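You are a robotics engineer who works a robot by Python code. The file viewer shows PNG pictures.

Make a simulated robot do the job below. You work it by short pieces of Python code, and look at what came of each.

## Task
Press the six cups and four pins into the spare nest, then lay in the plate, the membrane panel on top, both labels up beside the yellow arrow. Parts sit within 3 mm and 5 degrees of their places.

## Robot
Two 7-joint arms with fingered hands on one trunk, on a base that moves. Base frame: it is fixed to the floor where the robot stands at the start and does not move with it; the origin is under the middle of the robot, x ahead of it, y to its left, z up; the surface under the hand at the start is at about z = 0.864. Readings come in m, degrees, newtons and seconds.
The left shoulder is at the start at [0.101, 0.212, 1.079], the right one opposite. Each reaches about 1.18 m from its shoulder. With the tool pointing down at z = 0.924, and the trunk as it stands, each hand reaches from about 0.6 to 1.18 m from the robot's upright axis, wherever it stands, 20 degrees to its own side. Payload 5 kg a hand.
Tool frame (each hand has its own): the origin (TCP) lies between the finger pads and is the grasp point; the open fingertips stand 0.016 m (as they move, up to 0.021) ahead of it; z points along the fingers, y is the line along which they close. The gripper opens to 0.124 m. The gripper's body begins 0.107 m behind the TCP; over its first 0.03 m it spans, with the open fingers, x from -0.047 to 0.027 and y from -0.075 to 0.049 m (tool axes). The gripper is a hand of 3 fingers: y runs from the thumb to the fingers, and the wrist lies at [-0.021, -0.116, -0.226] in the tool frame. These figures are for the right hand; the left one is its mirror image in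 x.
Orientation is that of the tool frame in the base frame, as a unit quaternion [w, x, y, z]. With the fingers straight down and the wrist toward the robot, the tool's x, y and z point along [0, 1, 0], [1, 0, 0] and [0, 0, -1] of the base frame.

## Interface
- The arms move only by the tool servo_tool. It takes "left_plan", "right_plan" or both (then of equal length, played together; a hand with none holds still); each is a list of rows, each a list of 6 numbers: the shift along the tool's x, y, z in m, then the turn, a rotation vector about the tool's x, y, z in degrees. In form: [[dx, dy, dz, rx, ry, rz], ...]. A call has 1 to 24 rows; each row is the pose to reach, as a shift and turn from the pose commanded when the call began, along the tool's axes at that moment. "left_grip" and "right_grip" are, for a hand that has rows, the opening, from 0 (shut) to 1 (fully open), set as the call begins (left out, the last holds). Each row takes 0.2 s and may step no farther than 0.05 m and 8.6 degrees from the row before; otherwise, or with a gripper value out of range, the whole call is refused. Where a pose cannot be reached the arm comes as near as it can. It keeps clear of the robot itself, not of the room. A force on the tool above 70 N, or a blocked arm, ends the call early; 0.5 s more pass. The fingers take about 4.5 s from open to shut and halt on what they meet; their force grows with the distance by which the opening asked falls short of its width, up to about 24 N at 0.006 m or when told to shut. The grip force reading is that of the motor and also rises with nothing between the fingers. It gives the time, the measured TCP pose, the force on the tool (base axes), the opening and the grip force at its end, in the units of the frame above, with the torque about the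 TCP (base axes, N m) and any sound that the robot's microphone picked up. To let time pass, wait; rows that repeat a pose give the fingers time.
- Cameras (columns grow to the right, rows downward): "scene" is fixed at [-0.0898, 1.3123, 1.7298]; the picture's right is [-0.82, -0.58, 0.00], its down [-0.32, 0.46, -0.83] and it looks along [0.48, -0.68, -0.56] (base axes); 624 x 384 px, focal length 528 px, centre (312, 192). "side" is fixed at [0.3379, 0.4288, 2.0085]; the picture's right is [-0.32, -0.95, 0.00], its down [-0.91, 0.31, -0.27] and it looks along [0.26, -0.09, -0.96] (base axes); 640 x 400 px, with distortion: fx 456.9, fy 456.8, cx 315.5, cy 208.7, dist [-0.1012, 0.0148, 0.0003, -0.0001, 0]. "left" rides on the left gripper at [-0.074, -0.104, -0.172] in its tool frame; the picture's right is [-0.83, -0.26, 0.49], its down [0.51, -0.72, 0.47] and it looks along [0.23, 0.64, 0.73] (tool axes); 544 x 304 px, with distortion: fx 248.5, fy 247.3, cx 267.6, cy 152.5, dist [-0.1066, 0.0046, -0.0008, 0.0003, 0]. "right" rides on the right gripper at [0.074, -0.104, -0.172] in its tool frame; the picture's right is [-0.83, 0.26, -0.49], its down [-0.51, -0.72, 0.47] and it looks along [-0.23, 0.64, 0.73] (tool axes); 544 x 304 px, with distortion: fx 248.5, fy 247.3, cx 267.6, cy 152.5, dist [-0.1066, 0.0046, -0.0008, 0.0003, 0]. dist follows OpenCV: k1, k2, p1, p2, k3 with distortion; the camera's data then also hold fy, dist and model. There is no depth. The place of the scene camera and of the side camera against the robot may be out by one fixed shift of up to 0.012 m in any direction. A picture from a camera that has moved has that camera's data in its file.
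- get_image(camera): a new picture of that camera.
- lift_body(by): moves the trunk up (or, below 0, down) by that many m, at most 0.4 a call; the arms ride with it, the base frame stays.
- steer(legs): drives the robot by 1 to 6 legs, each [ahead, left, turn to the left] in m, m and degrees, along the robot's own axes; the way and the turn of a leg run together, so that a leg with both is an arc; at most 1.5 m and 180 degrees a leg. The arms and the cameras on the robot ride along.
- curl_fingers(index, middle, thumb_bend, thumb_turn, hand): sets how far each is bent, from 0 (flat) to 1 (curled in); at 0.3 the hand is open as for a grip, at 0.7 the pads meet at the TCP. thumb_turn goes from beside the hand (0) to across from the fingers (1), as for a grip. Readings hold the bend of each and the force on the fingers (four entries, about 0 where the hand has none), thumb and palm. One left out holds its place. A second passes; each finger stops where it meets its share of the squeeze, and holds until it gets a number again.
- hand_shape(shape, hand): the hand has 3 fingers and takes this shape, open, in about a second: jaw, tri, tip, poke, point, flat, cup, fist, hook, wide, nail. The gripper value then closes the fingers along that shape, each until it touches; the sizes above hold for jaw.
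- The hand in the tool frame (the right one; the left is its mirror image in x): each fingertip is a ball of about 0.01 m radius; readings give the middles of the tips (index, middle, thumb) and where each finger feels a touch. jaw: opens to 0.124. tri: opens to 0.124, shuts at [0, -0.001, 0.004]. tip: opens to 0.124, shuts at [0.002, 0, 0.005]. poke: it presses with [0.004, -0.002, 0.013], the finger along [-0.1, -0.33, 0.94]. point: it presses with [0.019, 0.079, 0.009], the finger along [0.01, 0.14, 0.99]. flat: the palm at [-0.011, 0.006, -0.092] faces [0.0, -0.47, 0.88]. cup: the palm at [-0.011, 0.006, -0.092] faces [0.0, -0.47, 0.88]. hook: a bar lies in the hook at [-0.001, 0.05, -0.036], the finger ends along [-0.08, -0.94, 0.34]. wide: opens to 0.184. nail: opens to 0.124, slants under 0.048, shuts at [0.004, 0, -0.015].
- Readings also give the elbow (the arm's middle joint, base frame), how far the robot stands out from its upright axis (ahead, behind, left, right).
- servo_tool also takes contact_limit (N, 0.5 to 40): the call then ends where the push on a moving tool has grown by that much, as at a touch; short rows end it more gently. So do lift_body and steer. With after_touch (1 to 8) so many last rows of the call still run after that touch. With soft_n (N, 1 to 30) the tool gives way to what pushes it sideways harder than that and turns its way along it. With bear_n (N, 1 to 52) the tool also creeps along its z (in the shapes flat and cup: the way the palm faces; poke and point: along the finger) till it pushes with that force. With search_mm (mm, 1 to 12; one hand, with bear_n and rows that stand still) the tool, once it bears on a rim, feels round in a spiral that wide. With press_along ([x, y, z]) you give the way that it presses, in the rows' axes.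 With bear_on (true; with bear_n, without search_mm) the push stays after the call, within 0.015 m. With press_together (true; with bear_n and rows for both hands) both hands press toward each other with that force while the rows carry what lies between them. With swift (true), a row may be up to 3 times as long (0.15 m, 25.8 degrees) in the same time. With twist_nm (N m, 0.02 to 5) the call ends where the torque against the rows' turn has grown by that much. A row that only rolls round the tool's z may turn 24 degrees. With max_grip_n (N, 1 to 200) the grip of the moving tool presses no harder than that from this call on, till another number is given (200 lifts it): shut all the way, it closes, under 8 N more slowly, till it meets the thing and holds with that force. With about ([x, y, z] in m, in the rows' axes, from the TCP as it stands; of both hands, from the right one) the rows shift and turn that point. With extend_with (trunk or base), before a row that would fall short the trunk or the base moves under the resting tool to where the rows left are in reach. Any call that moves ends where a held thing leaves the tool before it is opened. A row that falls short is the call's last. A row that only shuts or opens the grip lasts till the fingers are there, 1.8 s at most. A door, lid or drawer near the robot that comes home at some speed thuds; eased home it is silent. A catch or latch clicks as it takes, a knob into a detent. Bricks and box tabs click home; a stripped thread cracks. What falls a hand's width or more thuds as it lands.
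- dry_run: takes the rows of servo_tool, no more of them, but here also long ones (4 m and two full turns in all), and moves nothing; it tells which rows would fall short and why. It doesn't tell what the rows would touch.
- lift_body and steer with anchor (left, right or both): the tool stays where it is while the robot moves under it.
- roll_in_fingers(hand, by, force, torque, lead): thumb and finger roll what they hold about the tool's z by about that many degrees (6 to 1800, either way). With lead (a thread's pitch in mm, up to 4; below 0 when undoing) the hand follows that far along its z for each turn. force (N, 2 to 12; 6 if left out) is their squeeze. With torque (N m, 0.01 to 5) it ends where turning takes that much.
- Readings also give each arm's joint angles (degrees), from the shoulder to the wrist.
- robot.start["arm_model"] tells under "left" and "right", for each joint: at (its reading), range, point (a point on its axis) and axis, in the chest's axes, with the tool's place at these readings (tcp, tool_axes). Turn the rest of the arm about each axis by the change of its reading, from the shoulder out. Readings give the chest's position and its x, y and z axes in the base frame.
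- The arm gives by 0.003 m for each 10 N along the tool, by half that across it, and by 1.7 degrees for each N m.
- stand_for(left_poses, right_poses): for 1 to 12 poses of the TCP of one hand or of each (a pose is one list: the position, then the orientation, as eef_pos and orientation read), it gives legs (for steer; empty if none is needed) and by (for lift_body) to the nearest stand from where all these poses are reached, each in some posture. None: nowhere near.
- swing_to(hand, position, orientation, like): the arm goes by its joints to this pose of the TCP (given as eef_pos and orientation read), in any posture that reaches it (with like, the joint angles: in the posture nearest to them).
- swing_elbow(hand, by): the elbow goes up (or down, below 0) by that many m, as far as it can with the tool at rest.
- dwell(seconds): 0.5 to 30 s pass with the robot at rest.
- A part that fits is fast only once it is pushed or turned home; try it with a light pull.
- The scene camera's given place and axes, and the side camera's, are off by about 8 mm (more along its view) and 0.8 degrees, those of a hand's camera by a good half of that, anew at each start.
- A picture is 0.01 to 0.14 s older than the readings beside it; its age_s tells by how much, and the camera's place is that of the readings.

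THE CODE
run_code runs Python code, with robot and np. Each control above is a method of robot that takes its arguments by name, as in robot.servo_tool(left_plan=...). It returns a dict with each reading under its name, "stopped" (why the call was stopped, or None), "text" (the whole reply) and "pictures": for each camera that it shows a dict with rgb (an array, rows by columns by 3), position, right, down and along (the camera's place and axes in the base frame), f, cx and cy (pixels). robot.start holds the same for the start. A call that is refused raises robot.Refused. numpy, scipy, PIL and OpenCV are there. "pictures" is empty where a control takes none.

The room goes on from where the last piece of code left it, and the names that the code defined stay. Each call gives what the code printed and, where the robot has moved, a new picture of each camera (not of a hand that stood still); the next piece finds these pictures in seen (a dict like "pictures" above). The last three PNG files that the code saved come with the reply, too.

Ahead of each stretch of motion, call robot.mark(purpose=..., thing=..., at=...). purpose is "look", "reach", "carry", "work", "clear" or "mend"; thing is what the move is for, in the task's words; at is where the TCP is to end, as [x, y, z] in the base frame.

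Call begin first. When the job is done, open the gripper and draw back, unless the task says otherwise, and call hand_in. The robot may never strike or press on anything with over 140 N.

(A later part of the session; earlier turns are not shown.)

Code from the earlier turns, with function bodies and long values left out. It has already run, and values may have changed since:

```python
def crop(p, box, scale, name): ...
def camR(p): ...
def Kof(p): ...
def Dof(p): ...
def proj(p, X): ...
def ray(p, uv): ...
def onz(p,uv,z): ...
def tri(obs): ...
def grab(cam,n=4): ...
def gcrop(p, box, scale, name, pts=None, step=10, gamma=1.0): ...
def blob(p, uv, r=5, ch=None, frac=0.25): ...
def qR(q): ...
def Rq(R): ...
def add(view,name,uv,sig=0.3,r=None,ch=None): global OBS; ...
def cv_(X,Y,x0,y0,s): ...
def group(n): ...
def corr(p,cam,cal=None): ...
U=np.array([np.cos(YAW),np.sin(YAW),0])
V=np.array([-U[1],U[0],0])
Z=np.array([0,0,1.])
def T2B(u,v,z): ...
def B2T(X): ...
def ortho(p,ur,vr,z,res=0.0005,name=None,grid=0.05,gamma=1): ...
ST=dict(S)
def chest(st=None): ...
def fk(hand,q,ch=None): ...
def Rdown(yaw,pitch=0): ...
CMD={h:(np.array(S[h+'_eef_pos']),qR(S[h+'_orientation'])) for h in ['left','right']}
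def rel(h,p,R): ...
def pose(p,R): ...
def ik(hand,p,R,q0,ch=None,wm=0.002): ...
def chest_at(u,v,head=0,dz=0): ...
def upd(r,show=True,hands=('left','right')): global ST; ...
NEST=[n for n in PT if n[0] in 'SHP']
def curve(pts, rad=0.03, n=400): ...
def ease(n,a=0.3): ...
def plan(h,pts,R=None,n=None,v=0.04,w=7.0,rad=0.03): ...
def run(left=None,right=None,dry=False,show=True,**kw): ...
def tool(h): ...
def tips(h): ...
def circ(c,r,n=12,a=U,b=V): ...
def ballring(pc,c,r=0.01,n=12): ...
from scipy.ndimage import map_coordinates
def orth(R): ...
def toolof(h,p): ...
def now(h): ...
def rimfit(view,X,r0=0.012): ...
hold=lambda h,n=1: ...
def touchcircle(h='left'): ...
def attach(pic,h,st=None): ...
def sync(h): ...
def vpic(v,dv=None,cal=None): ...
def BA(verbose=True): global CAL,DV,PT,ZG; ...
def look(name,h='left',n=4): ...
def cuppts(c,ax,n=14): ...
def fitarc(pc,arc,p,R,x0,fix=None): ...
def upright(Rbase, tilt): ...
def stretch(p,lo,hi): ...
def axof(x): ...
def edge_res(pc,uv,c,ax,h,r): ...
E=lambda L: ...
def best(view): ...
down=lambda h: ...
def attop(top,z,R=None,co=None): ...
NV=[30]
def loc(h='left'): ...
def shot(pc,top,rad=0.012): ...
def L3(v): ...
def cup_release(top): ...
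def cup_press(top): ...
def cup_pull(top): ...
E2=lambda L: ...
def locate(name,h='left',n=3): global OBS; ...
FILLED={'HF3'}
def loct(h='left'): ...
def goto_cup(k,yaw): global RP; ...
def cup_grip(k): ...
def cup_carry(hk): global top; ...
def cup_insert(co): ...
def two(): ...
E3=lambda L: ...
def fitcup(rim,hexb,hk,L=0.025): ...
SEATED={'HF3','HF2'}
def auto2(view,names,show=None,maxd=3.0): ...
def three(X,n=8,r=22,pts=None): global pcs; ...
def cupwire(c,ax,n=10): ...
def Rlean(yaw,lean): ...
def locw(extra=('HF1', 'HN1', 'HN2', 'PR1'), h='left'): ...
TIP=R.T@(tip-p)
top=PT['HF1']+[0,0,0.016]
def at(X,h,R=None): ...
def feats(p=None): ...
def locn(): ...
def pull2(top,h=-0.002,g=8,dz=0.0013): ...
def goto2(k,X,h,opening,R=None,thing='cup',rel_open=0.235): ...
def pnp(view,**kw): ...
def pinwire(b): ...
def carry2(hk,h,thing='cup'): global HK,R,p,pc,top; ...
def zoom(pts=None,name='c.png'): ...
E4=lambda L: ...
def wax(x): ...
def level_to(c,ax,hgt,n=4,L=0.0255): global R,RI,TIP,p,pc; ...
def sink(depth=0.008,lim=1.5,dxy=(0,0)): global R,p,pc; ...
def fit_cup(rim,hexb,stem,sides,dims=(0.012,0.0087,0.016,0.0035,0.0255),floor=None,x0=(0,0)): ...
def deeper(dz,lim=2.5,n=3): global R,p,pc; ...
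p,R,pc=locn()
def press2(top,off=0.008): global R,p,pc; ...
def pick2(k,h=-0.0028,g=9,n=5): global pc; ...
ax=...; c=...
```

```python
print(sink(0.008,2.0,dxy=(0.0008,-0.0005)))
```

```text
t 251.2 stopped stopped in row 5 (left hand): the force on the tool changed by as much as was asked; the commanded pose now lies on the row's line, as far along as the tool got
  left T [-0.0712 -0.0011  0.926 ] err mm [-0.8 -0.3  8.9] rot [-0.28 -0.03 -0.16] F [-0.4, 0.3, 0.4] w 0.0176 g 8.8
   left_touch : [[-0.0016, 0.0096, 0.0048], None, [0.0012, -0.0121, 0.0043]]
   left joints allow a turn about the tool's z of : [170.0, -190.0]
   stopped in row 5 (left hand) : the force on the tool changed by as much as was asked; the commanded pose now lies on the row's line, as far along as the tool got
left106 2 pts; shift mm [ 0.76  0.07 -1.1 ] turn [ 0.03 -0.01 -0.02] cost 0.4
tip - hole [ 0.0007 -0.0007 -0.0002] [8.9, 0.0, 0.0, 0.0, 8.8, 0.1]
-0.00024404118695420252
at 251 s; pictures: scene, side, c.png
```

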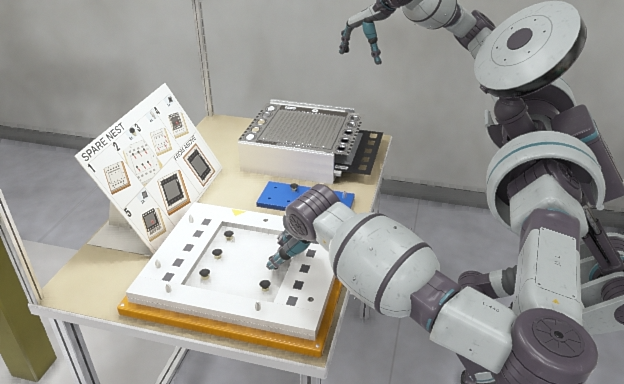

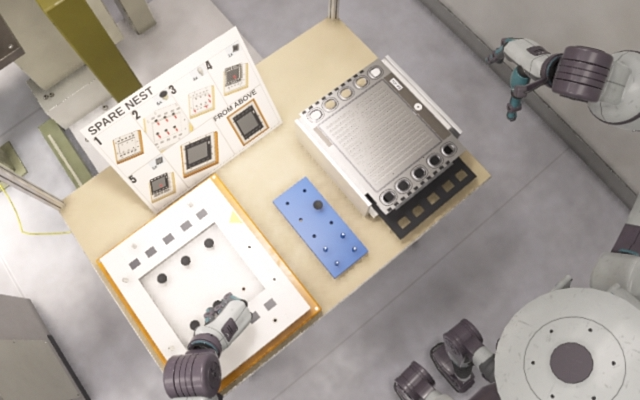

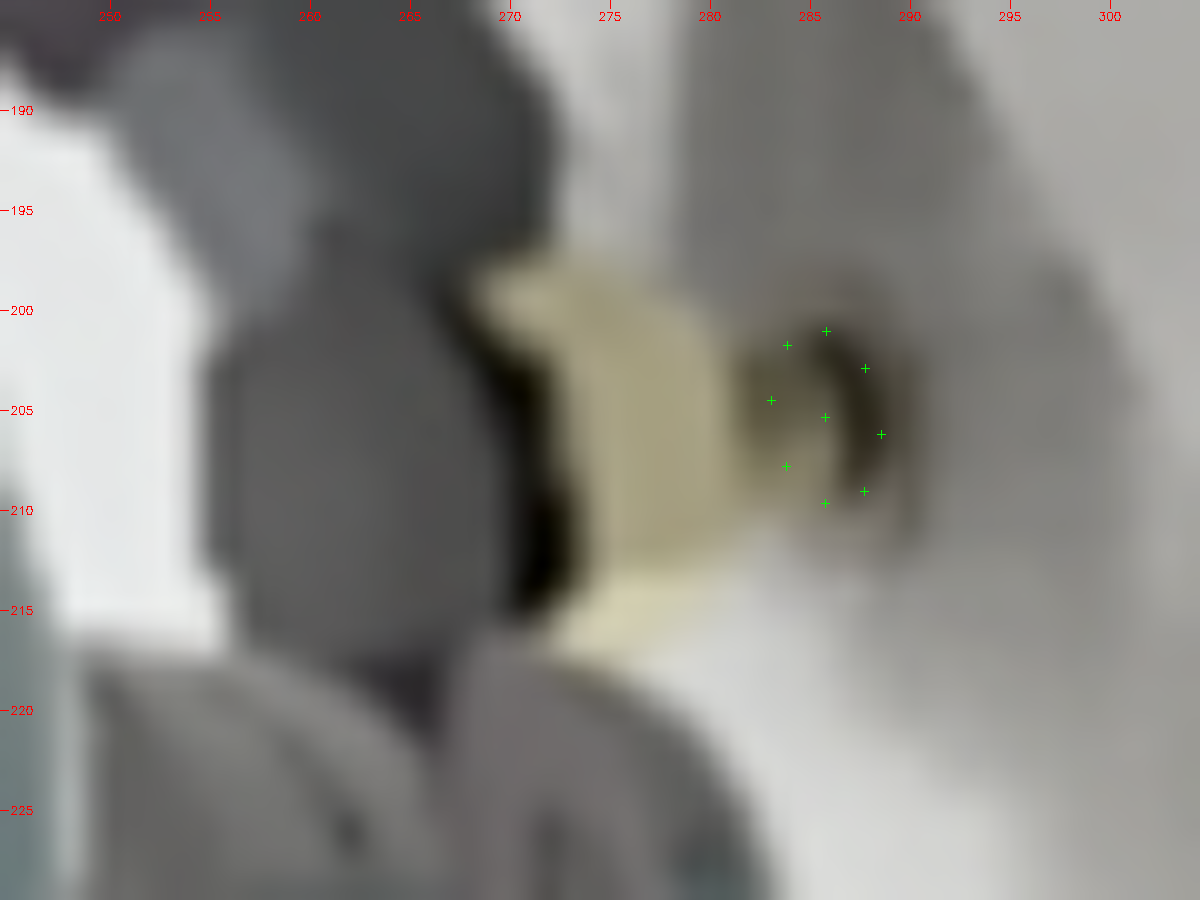

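```python
print(sink(0.008,2.5,dxy=(-0.0010,0.0004)))
```

```text
t 253.3 stopped stopped in row 7 (left hand): the force on the tool changed by as much as was asked; the commanded pose now lies on the row's line, as far along as the tool got
  left T [-0.0724 -0.0008  0.9187] err mm [-0.  -0.7  1.6] rot [-0.28 -0.03 -0.16] F [0.1, -0.1, 0.4] w 0.0176 g 8.6
   left_touch : [[-0.0012, 0.0111, 0.0056], None, [0.0006, -0.0118, 0.0045]]
   left joints allow a turn about the tool's z of : [180.0, -190.0]
   stopped in row 7 (left hand) : the force on the tool changed by as much as was asked; the commanded pose now lies on the row's line, as far along as the tool got
left107 2 pts; shift mm [ 0.23  0.85 -0.09] turn [ 0. -0. -0.] cost 0.2
tip - hole [-0.0008  0.0005 -0.0065] [10.0, 0.0, 0.0, 0.1, 8.7, 0.0]
-0.006537037201861606
at 253 s; pictures: scene, left, side, c.png
```

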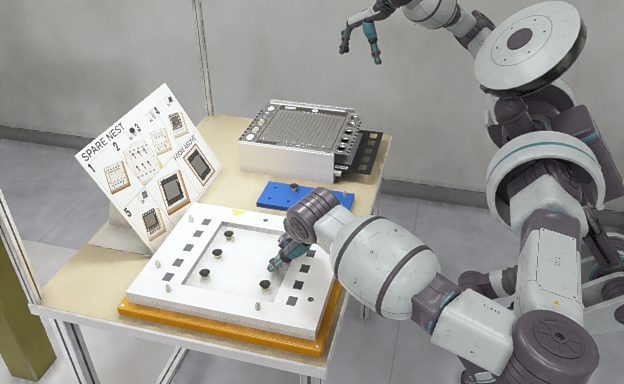

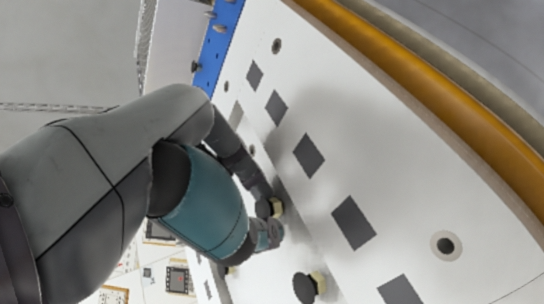

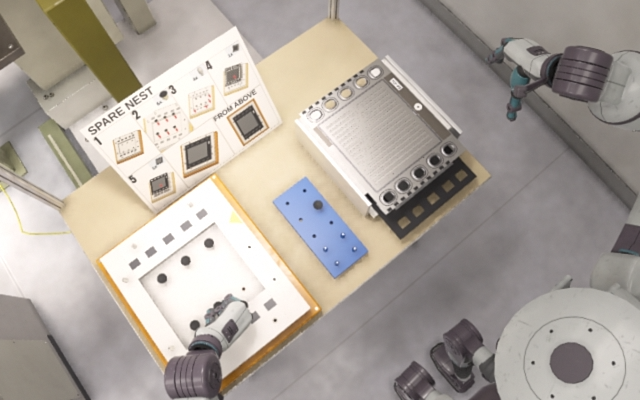

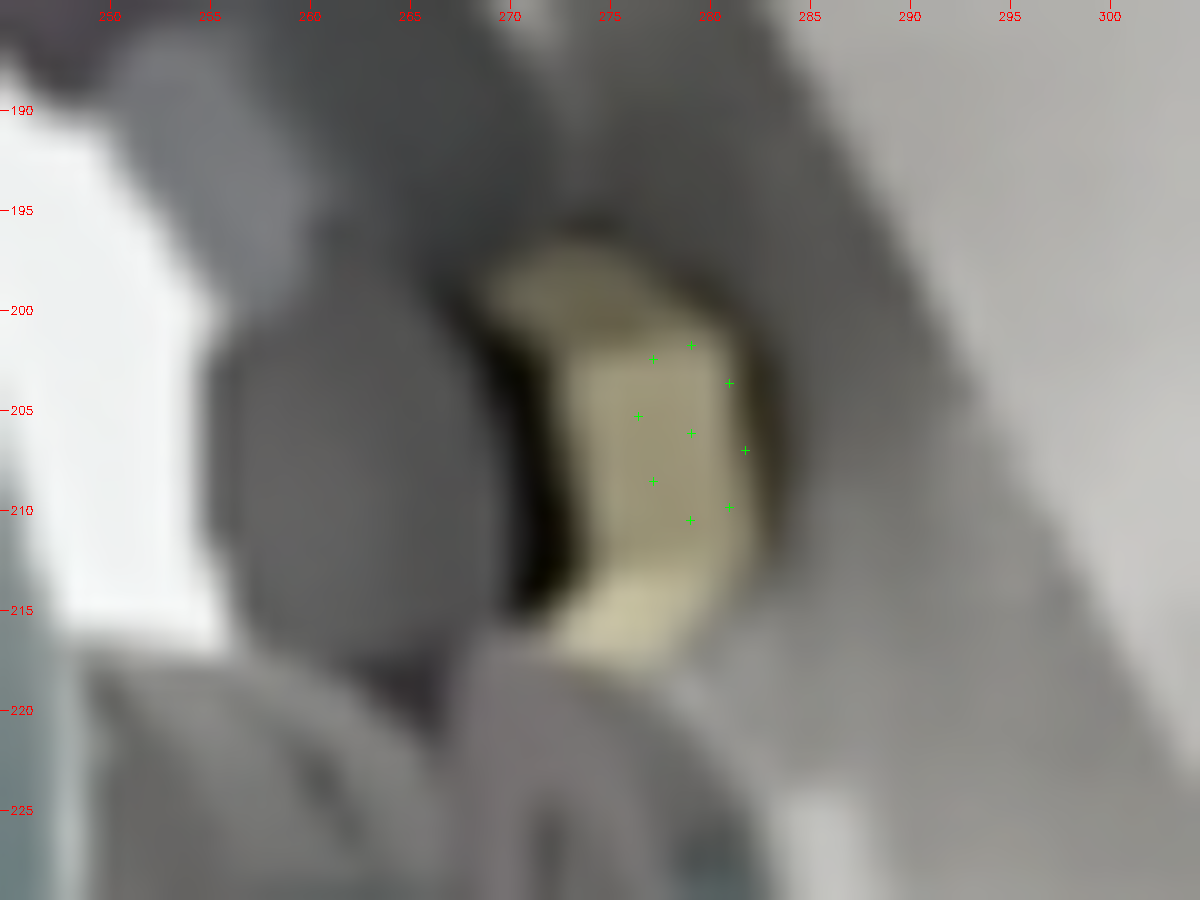

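```python
def finish_cup():
    global p,R,pc
    robot.mark(purpose='work',thing='cup',at=L3(at(top,0.008)))
    p0=CMD['left'][0]
    r=run([(p0+[0,0,0.0003],RI)]*3,left_grip=0.235,show=False)
    p,R,pc=locn(); CMD['left']=(p,RI); shot(pc,top)
    ok=press2(top); print('snap',ok)
    if ok:
        ok=pull2(top,dz=0.0016); print('held',ok)
    return ok
ok=finish_cup()
```

```text
left108 2 pts; shift mm [-0.44 -0.75 -0.77] turn [ 0.01 -0.01 -0.  ] cost 0.3
t 260.3 stopped stopped in row 4 (left hand): the force on the tool changed by as much as was asked; the commanded pose now lies on the row's line, as far along as the tool got
  left T [-0.0706  0.0061  0.9336] err mm [-0.2 -0.9 21.9] rot [ 0.04 -0.46 -0.12] F [0.8, 0.7, 3.4] w 0.0015 g 0.0
   left_touch : [[-0.0073, 0.0141, 0.0172], None, None]
   left joints allow a turn about the tool's z of : [150.0, -190.0]
   heard : snap
   stopped in row 4 (left hand) : the force on the tool changed by as much as was asked; the commanded pose now lies on the row's line, as far along as the tool got
left109 2 pts; shift mm [ 0.3   1.21 -1.2 ] turn [ 0.05 -0.01 -0.06] cost 0.8
snap True
left110 2 pts; shift mm [-0.49  0.55  0.21] turn [ 0.01  0.01 -0.05] cost 0.2
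pinch - top [ 0.001   0.0001 -0.0029]
t 265.0 stopped None
  left T [-0.0699 -0.0013  0.9179] err mm [ 0.3 -0.1  0.7] rot [-0.02 -0.11 -0.12] F [0.1, 1.5, -0.6] w 0.019 g 8.4
   left_mean force : [0.2, 1.42, -0.01]
   left_touch : [[0.0003, 0.0119, 0.0045], None, [-0.0006, -0.0129, 0.0047]]
   right_mean force : [-0.07, -0.17, -0.04]
   left joints allow a turn about the tool's z of : [150.0, -50.0]
t 265.7 stopped None
  left T [-0.0701 -0.0013  0.9184] err mm [ 0.1 -0.1 -0.4] rot [-0.02 -0.11 -0.12] F [1.2, 1.2, -2.4] w 0.019 g 8.7
   left_mean force : [0.76, 1.68, -2.04]
   left_touch : [[-0.001, 0.0126, 0.0044], None, [-0.001, -0.0128, 0.0039]]
   right_mean force : [0.02, 0.18, 0.08]
   left joints allow a turn about the tool's z of : [150.0, -50.0]
held True
at 266 s; pictures: scene, left, side, a.png
```

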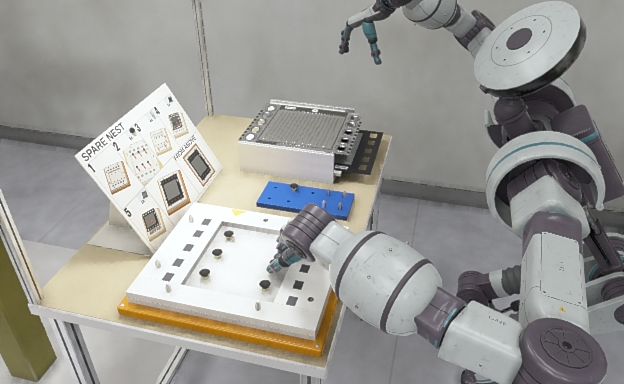

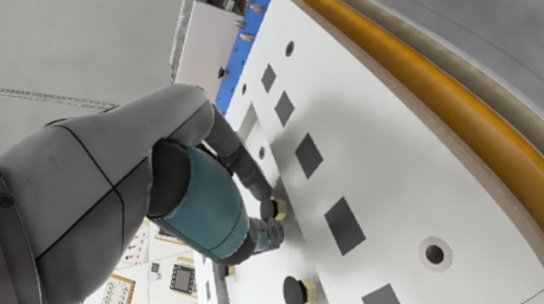

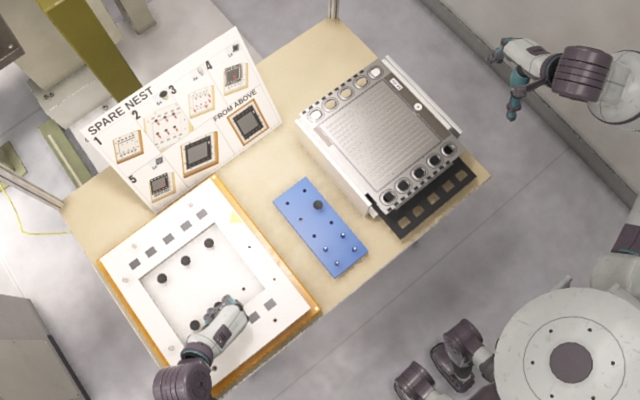

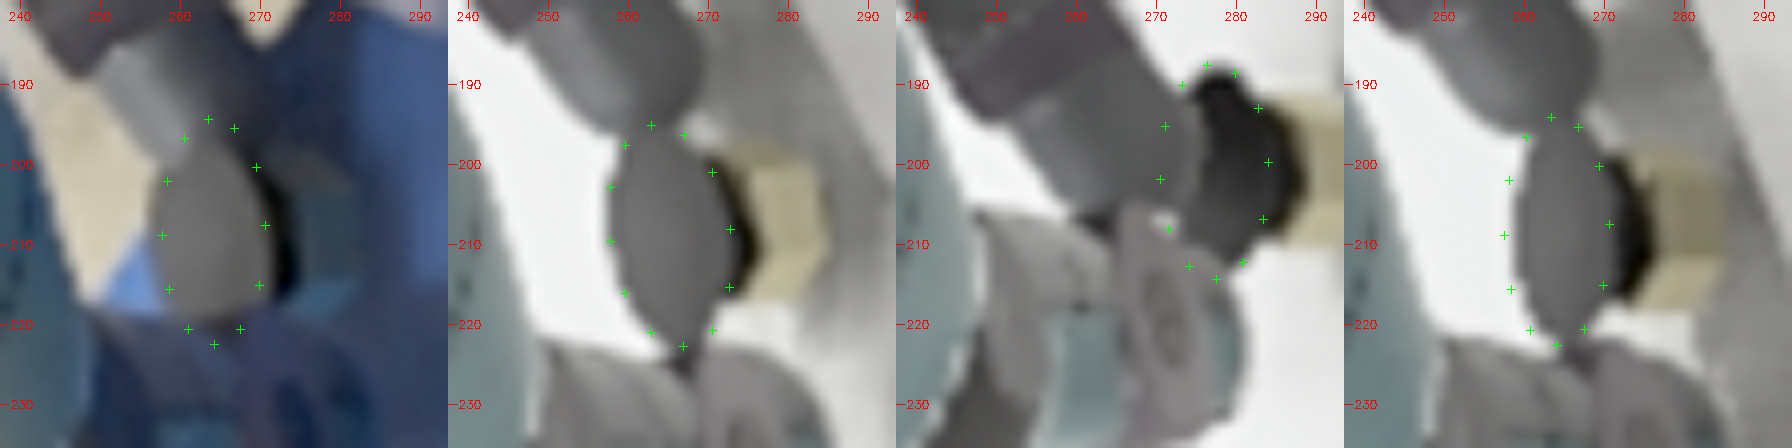

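```python
SEATED.add('HN2')
ok=goto2('CR2',PT['CR2'],0.03,0.27)
print(ok)
if ok:
    CT=pick2('CR2',n=2)
    if ST['left_finger forces'][0]>2 and 0.012<ST['left_grip_width']<0.026:
        print(carry2('HN1',0.030))
        print(ST['left_touch'],ST['left_fingertips'])
        zoom(cupwire(p+R@CT,-Z))
```

```text
every row is in reach
left fingertips at the last pose, as now bent (base frame): [[0.652, 0.295, 0.923], [0.62, 0.314, 0.982], [0.635, 0.342, 0.925]]
t 270.8 stopped None
  left T [-0.0197 -0.3454  0.9278] err mm [-2.1 -2.   1.8] rot [ 0.19 -0.22  0.07] F [0.7, -0.1, 0.1] w 0.0305 g 0.0
   left joints allow a turn about the tool's z of : [90.0, -120.0]
True
  left111 ['CR2'] reading off by [-0.1 -0.2 -0.1]
t 272.0 stopped None
  left T [-0.0158 -0.3448  0.8928] err mm [ 1.4 -0.1 -0.4] rot [ 0.19 -0.22  0.07] F [0.2, -0.4, 0.0] w 0.0305 g 0.0
   left joints allow a turn about the tool's z of : [90.0, -120.0]
  left112 ['CR2'] reading off by [ 0.1 -0.2  0.2]
pinch - top [ 0.0013 -0.0004 -0.0034]
t 273.5 stopped None
  left T [-0.0158 -0.345   0.8931] err mm [ 1.4 -0.3 -0.1] rot [ 0.08 -0.24  0.03] F [0.5, -0.3, -0.1] w 0.0202 g 3.7
   left_mean force : [-0.02, -0.36, 0.35]
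   left_touch : [[-0.0027, 0.0127, 0.0045], None, [0.0003, -0.0115, -0.0052]]
   right_mean force : [0.27, -0.15, -0.32]
   left joints allow a turn about the tool's z of : [90.0, -120.0]
[[-0.0028, 0.016, 0.0056], [0.0121, -0.0038, -0.0669], [-0.0002, -0.0188, 0.0023]] [2.3, 0.1, 0.0, 0.0, 1.3, 0.0]
  left113 [] reading off by [ 0.  0. -0.]
every row is in reach
left fingertips at the last pose, as now bent (base frame): [[0.506, 0.541, 0.927], [0.472, 0.55, 0.994], [0.495, 0.574, 0.93]]
t 277.0 stopped None
  left T [-0.0693 -0.0708  0.9331] err mm [ 0.9  0.8 -0.1] rot [ 0.19 -0.22  0.07] F [1.2, 0.0, 0.4] w 0.0146 g 4.1
   left_touch : [[-0.0015, 0.0093, 0.0023], None, [0.0002, -0.0096, -0.001]]
   left joints allow a turn about the tool's z of : [180.0, -90.0]
[2.9, 0.0, 0.0, 0.1, 2.5, 0.0]
left114 2 pts; shift mm [-0.44  1.16  0.62] turn [0.01 0.   0.02] cost 0.5
True
[[-0.0015, 0.0093, 0.0023], None, [0.0002, -0.0096, -0.001]] [[-0.0019, 0.0161, 0.0047], [0.0121, -0.0041, -0.0688], [-0.0012, -0.0175, 0.0031]]
at 277 s; pictures: scene, left, side, a.png, c.png
```

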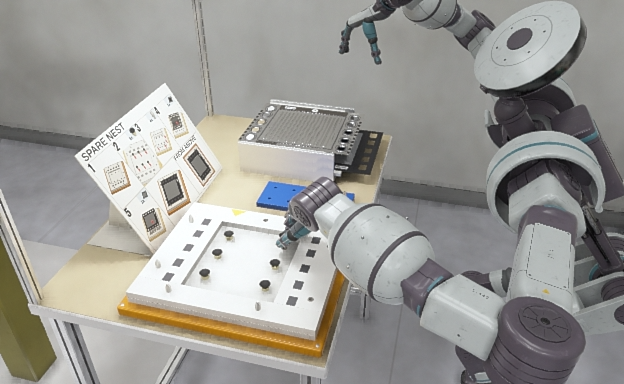

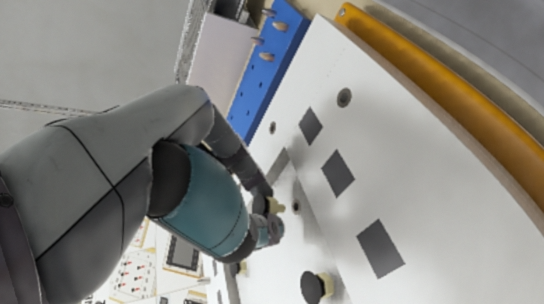

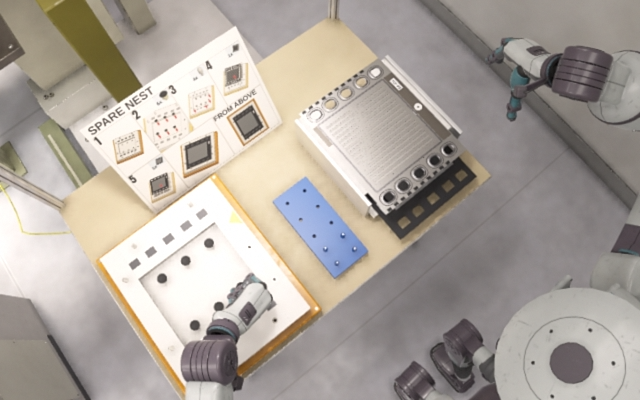

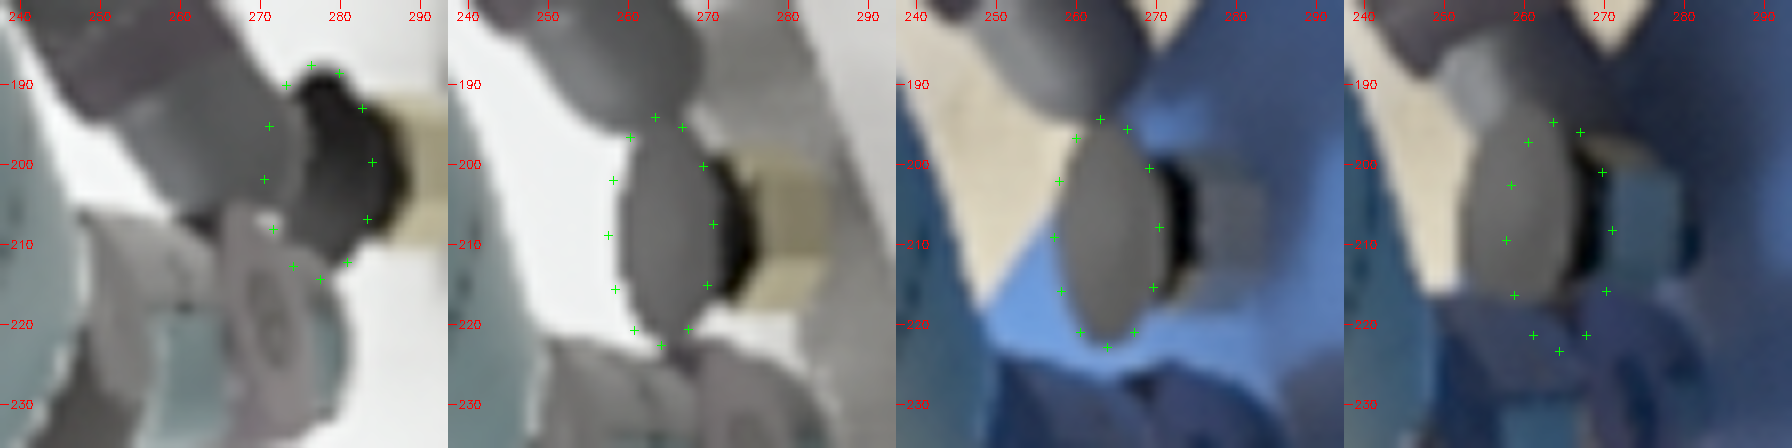

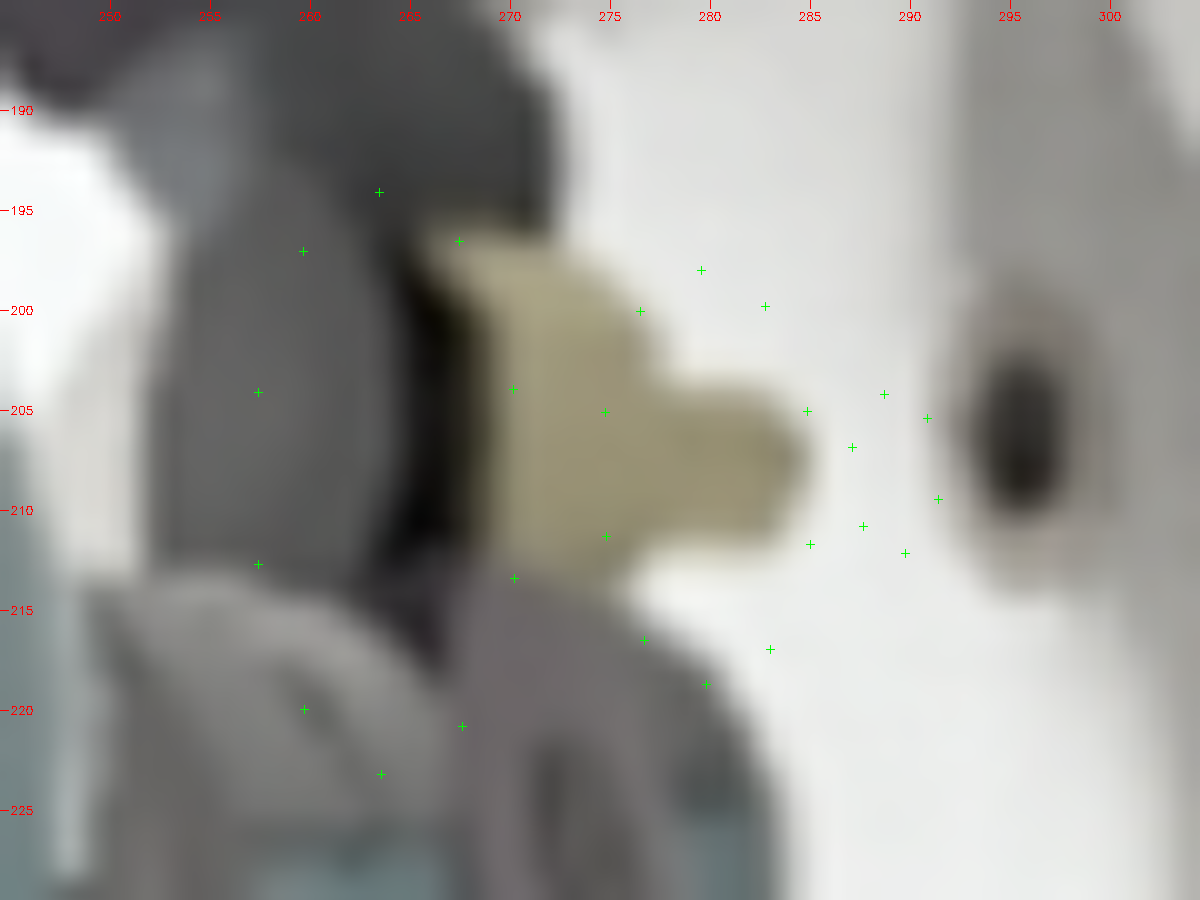

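```python
CT=CT+R.T@np.array([0,0,0.005])
c,ax=fit_cup([(143,500),(145,400),(160,300),(180,240),(240,170),(285,160),(340,200),(380,290),(400,400),(385,510),(360,570)],[(580,250),(640,310),(665,370),(635,590)],[(770,395),(808,455),(780,530)],[(710,382),(710,552)])
three(c,pts=cupwire(c,ax))
```

```text
top - hole [-0.0005  0.0002  0.0394] axis uv deg [1.8896 2.8072] tip - hole [0.0003 0.0014 0.0139] [-1.1 -0.8  0.   0.4 -0.1 -0.3 -0.2  0.2  1.1  0.2 -1.1  0.5 -1.1 -1.3 -1.6 -0.2 -0.5 -0.8 -0.1 -0.5  1.3  0.1  0. ]
left 213 162 7
side 218 264 14
scene 261 212 14
at 277 s; pictures: c.png, b.png
```

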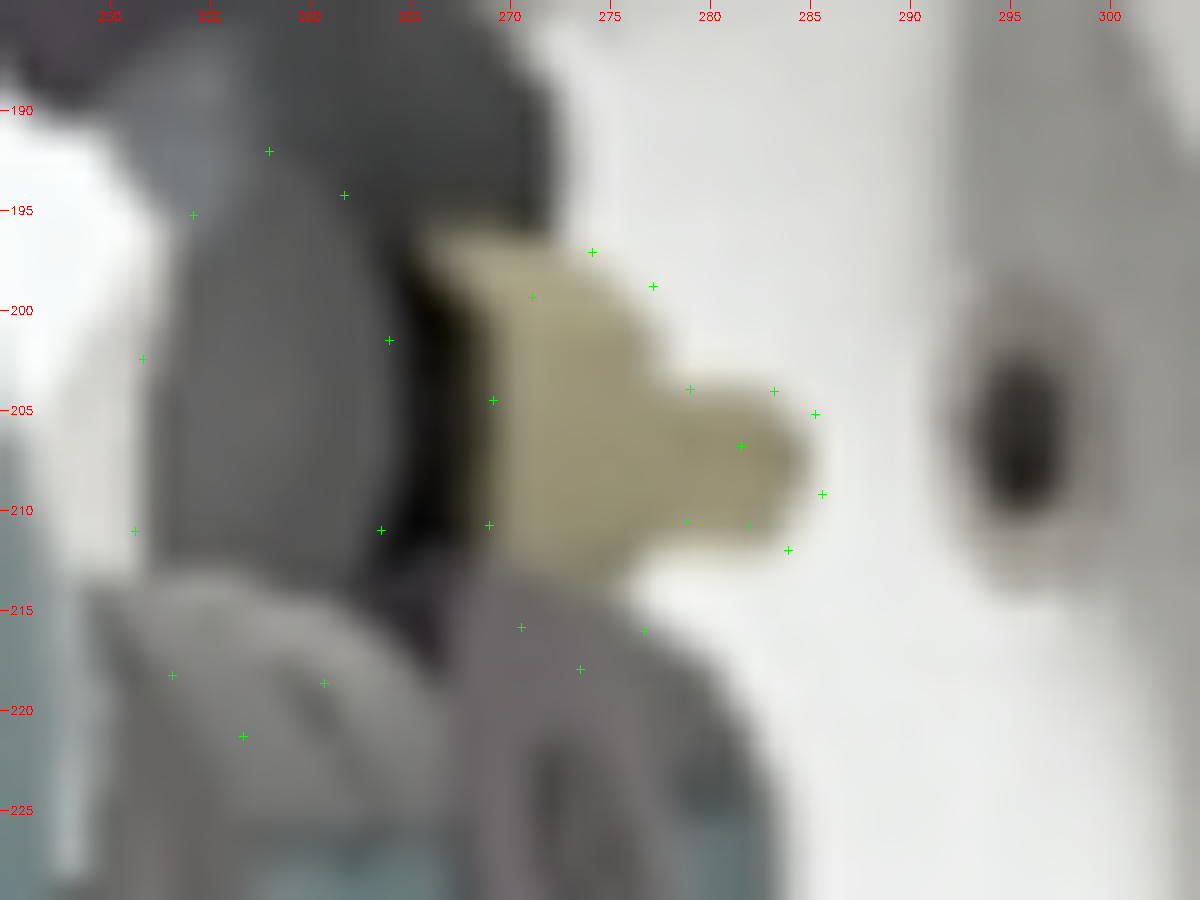

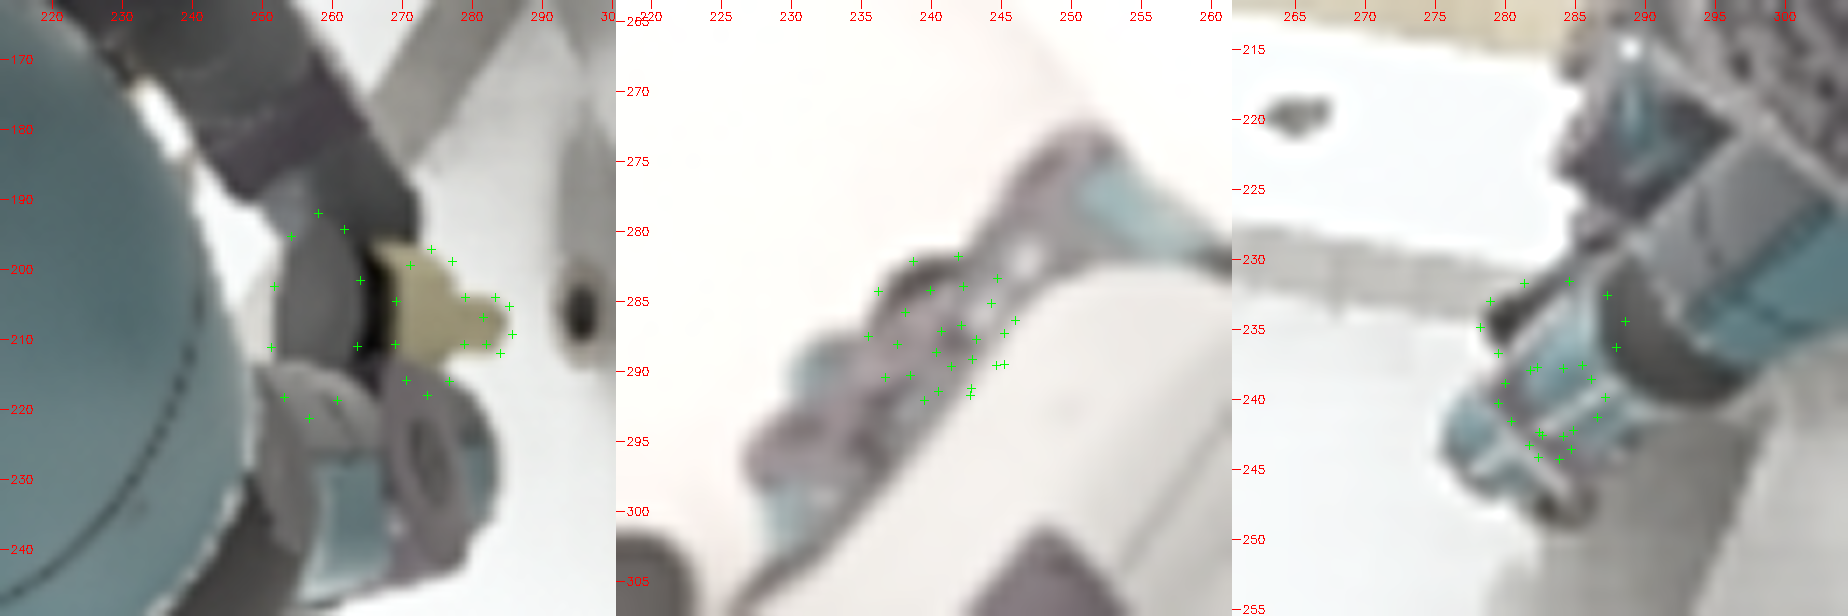

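```python
level_to(c,ax,0.0008)
print(ST['left_finger forces'],ST['left_touch'])
```

```text
t 278.1 stopped None
  left T [-0.0668 -0.0715  0.9189] err mm [ 2.6 -0.7 -1.7] rot [-0.2  -0.2   0.06] F [-0.4, 0.2, -0.2] w 0.0142 g 4.4
   left_touch : [[-0.0019, 0.0091, 0.003], None, [0.0003, -0.0086, -0.0002]]
   left joints allow a turn about the tool's z of : [160.0, -40.0]
left115 1 pts; shift mm [-1.23 -0.2  -0.82] turn [ 0.01 -0.01 -0.01] cost 0.5
tip - hole [ 0.0009 -0.0014 -0.0017]
[3.1, 0.1, 0.0, 0.0, 3.0, 0.1] [[-0.0019, 0.0091, 0.003], None, [0.0003, -0.0086, -0.0002]]
at 278 s; pictures: scene, left, side, c.png
```

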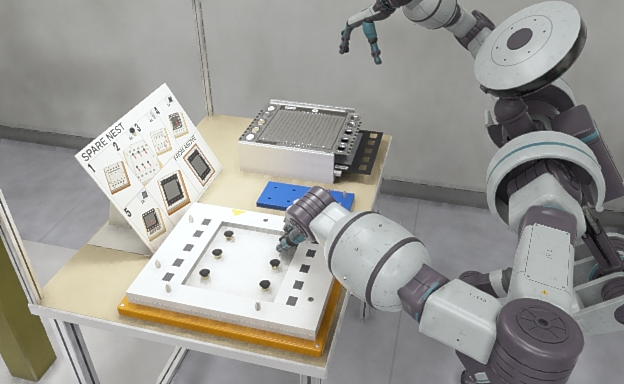

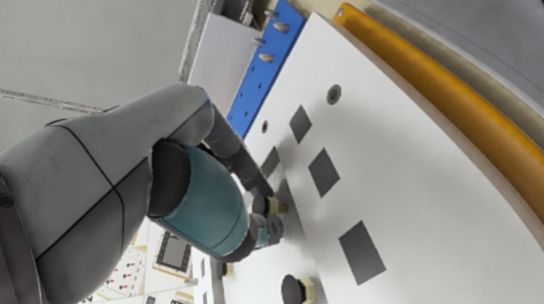

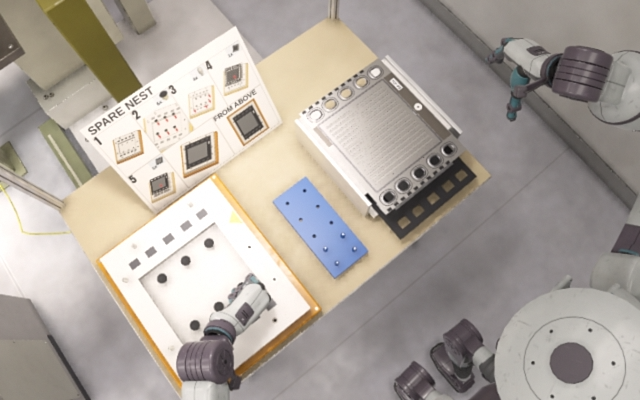

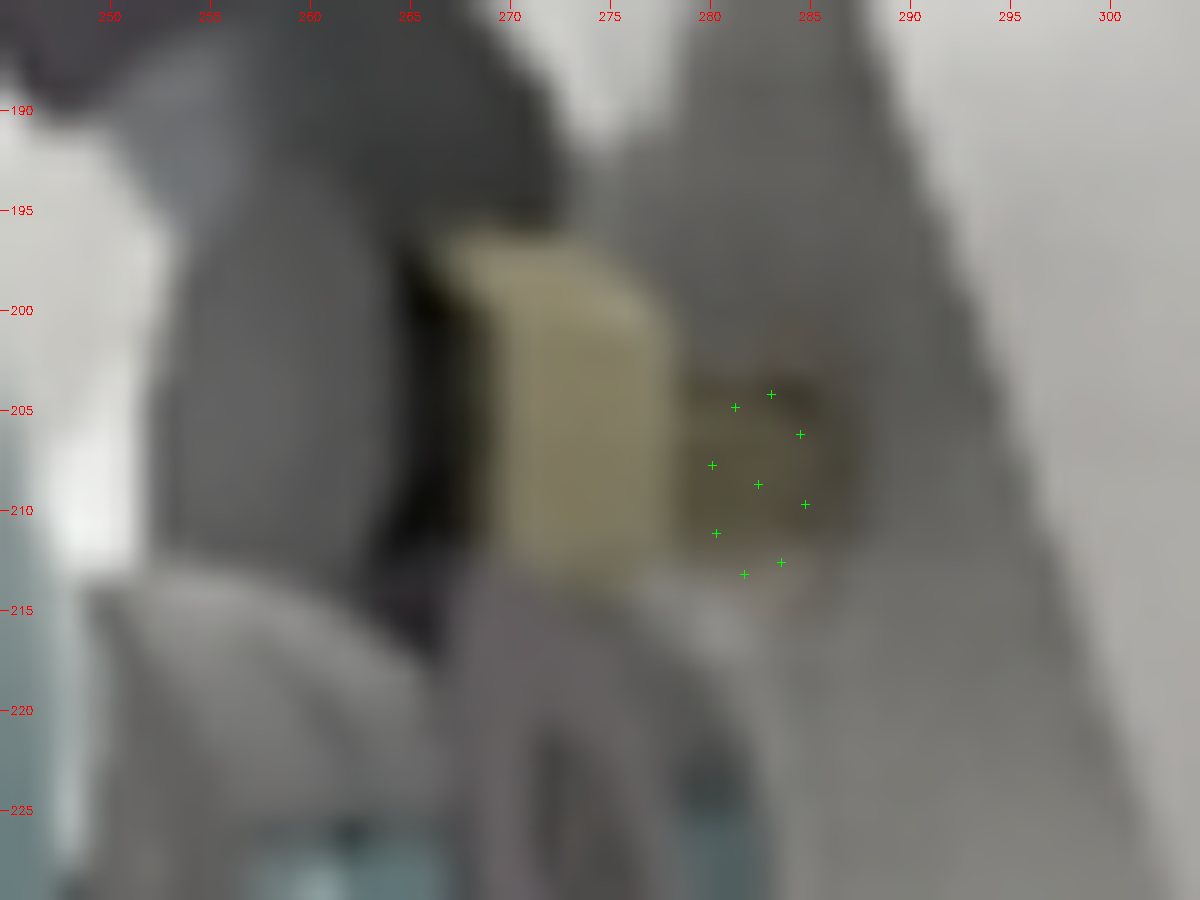

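```python
print({k:B2T(PT[k]) for k in NEST})
def locx(h='left',sp=0.0015,excl=()):
    NV[0]+=1; name='%s%d'%(h,NV[0]); g=look(name,h,4); pc=corr(g,h); used=[]
    def vis(X,m=0):
        uv=proj(pc,X)[0]; d=X-pc['position']
        if d@pc['along']<0.04 or np.linalg.norm(ray(pc,uv)[0]-d/np.linalg.norm(d))>0.01: return False
        return 3<uv[1]<300 and 3<uv[0]<540 and (uv[0]>290 or (uv[1]<160 and uv[0]>258) or (uv[1]<120 and uv[0]>232) or uv[1]<80 or (uv[1]>262 and uv[0]>245))
    for it in range(2):
        used=[]
        for k in NEST:
            if k in FILLED or k in excl or k[0] not in 'HPS': continue
            half=0.009 if k[0]!='S' else 0.016
            if not all(vis(PT[k]+half*(a*U+b*V)) for a in(-1,1) for b in(-1,1)): continue
            d=(PT[k]-pc['position'])@pc['along']
            if k[0]=='S':
                s=np.arange(-0.018,0.01801,0.0004); a,b=np.meshgrid(s,s); X=PT[k]+a.reshape(-1,1)*U+b.reshape(-1,1)*V
                w=proj(pc,X); im=map_coordinates(g['rgbf'].mean(2),[w[:,1],w[:,0]],order=1,mode='nearest'); rr=np.maximum(abs(a),abs(b)).ravel()
                A=np.c_[np.ones(a.size),a.ravel(),b.ravel()]; m=rr>0.016; bg=A@np.linalg.lstsq(A[m],im[m],rcond=None)[0]
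                q_=im/bg; lo=np.median(q_[rr<0.007]); t=np.clip(((1-q_)/(1-lo)-0.4)/0.2,0,1)*(rr<0.016)
                sg=max(0.3,0.0003*pc['f']/d)
            else:
                s=np.arange(-0.014,0.01401,0.0004); a,b=np.meshgrid(s,s); X=PT[k]+a.reshape(-1,1)*U+b.reshape(-1,1)*V
                w=proj(pc,X); im=map_coordinates(g['rgbf'].mean(2),[w[:,1],w[:,0]],order=1,mode='nearest'); rr=np.hypot(a,b).ravel()
                bg=np.median(im[(rr>0.011)&(rr<0.014)]); lo=im[rr<0.008].min()
                t=np.clip(((bg-im)/(bg-lo)-0.55)/0.2,0,1)*(rr<0.010); sg=max(0.25,0.0002*pc['f']/d)
            c=(X*t[:,None]).sum(0)/t.sum(); add(name,k,proj(pc,c)[0],sg); used.append((k,np.round((B2T(c)-B2T(PT[k]))[:2]*1000,1)))
        q=pnp(name,sp=sp,sr=0.15,verbose=it==1); pc=corr(q,h)
    print('  ',used)
    p,R=toolof(h,q); return p,R,pc
p,R,pc=locx(); print('tip - hole',B2T(p+R@TIP)-B2T(PT[HK]))
gcrop(stretch(pc,40,140),(245,185,305,230),20,'c.png',proj(pc,circ(PT[HK],0.004,8)+circ(PT[HK],0.0072,12)),step=5)
```

```text
{'HF1': array([ 0.0711, -0.0718,  0.8992]), 'HF2': array([ 0.0715, -0.0018,  0.8992]), 'HF3': array([0.0718, 0.0682, 0.8992]), 'HN1': array([-0.0691, -0.0712,  0.8992]), 'HN2': array([-0.0688, -0.0011,  0.8992]), 'HN3': array([-0.0684,  0.069 ,  0.8992]), 'PN1': array([-0.1764, -0.0857,  0.915 ]), 'PN2': array([-0.1754,  0.0895,  0.915 ]), 'PR1': array([ 0.0008, -0.1438,  0.915 ]), 'PR2': array([-0.0994, -0.1434,  0.915 ]), 'SF1': array([ 0.142 , -0.0999,  0.915 ]), 'SF2': array([ 0.142 , -0.0521,  0.915 ]), 'SF3': array([0.1424, 0.0009, 0.915 ]), 'SF4': array([0.1426, 0.0539, 0.915 ]), 'SF5': array([0.1427, 0.1019, 0.915 ]), 'SN1': array([-0.1402, -0.0986,  0.915 ]), 'SN2': array([-0.14  , -0.0506,  0.915 ]), 'SN3': array([-0.1398,  0.0024,  0.915 ]), 'SN4':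 array([-0.1395,  0.0554,  0.915 ]), 'SN5': array([-0.1392,  0.1034,  0.915 ])}
left116 5 pts; shift mm [-2.13  0.96  0.28] turn [ 0.04  0.04 -0.08] cost 2.4
   [('PN1', array([0.1, 0.1])), ('PR2', array([ 0.1, -0.1])), ('SN1', array([-0.2, -0.2])), ('SN2', array([-0.1, -0.2])), ('SN3', array([-0.2,  0. ]))]
tip - hole [ 0.0004 -0.     -0.0006]
at 278 s; pictures: c.png
```

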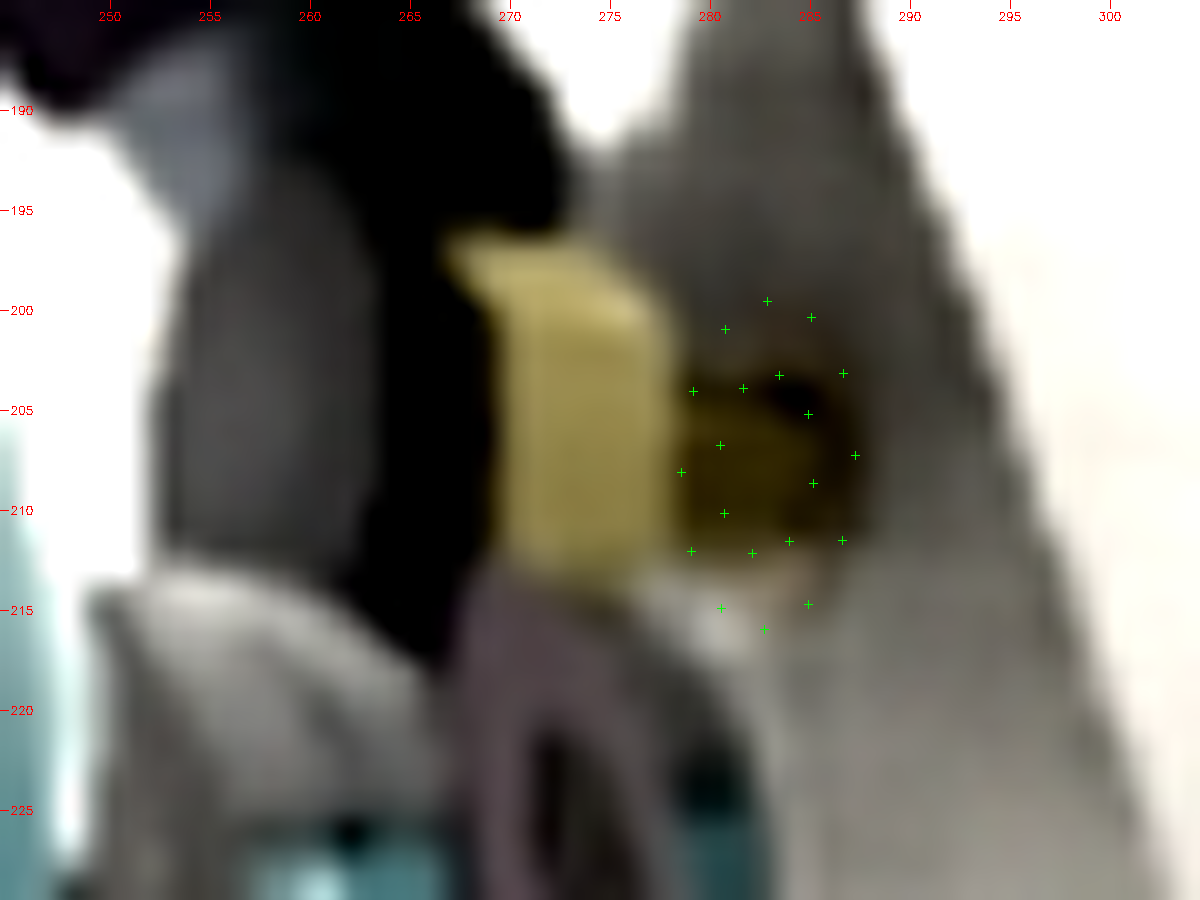

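```python
locn_old=locn
def locn(): return locx()
CMD['left']=(p,RI)
p1=p-0.0003*U
r=run([(p1-[0,0,0.001*(i+1)],RI) for i in range(5)],contact_limit=2.5)
p,R,pc=locn(); CMD['left']=(p,RI); print('tip - hole',B2T(p+R@TIP)-B2T(PT[HK]),ST['left_finger forces'])
zoom(circ(PT[HK],0.004,8))
```

```text
t 279.8 stopped stopped in row 5 (left hand): the force on the tool changed by as much as was asked; the commanded pose now lies on the row's line, as far along as the tool got
  left T [-0.0691 -0.0713  0.9154] err mm [ 0.2 -1.5  1.2] rot [-0.04 -0.32 -0.  ] F [0.2, 0.3, 1.2] w 0.0139 g 4.1
   left_touch : [[-0.0017, 0.0092, 0.0019], None, [-0.0007, -0.0124, 0.0037]]
   left joints allow a turn about the tool's z of : [160.0, -40.0]
   stopped in row 5 (left hand) : the force on the tool changed by as much as was asked; the commanded pose now lies on the row's line, as far along as the tool got
left117 4 pts; shift mm [-0.75  1.07  1.39] turn [ 0.01  0.03 -0.02] cost 1.6
   [('PN1', array([0.1, 0.2])), ('SN1', array([-0.1, -0.2])), ('SN2', array([-0. , -0.2])), ('SN3', array([-0.2,  0. ]))]
tip - hole [-0.0004 -0.0002 -0.003 ] [3.9, 0.1, 0.0, 0.1, 4.7, 0.0]
at 280 s; pictures: scene, side, c.png
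```

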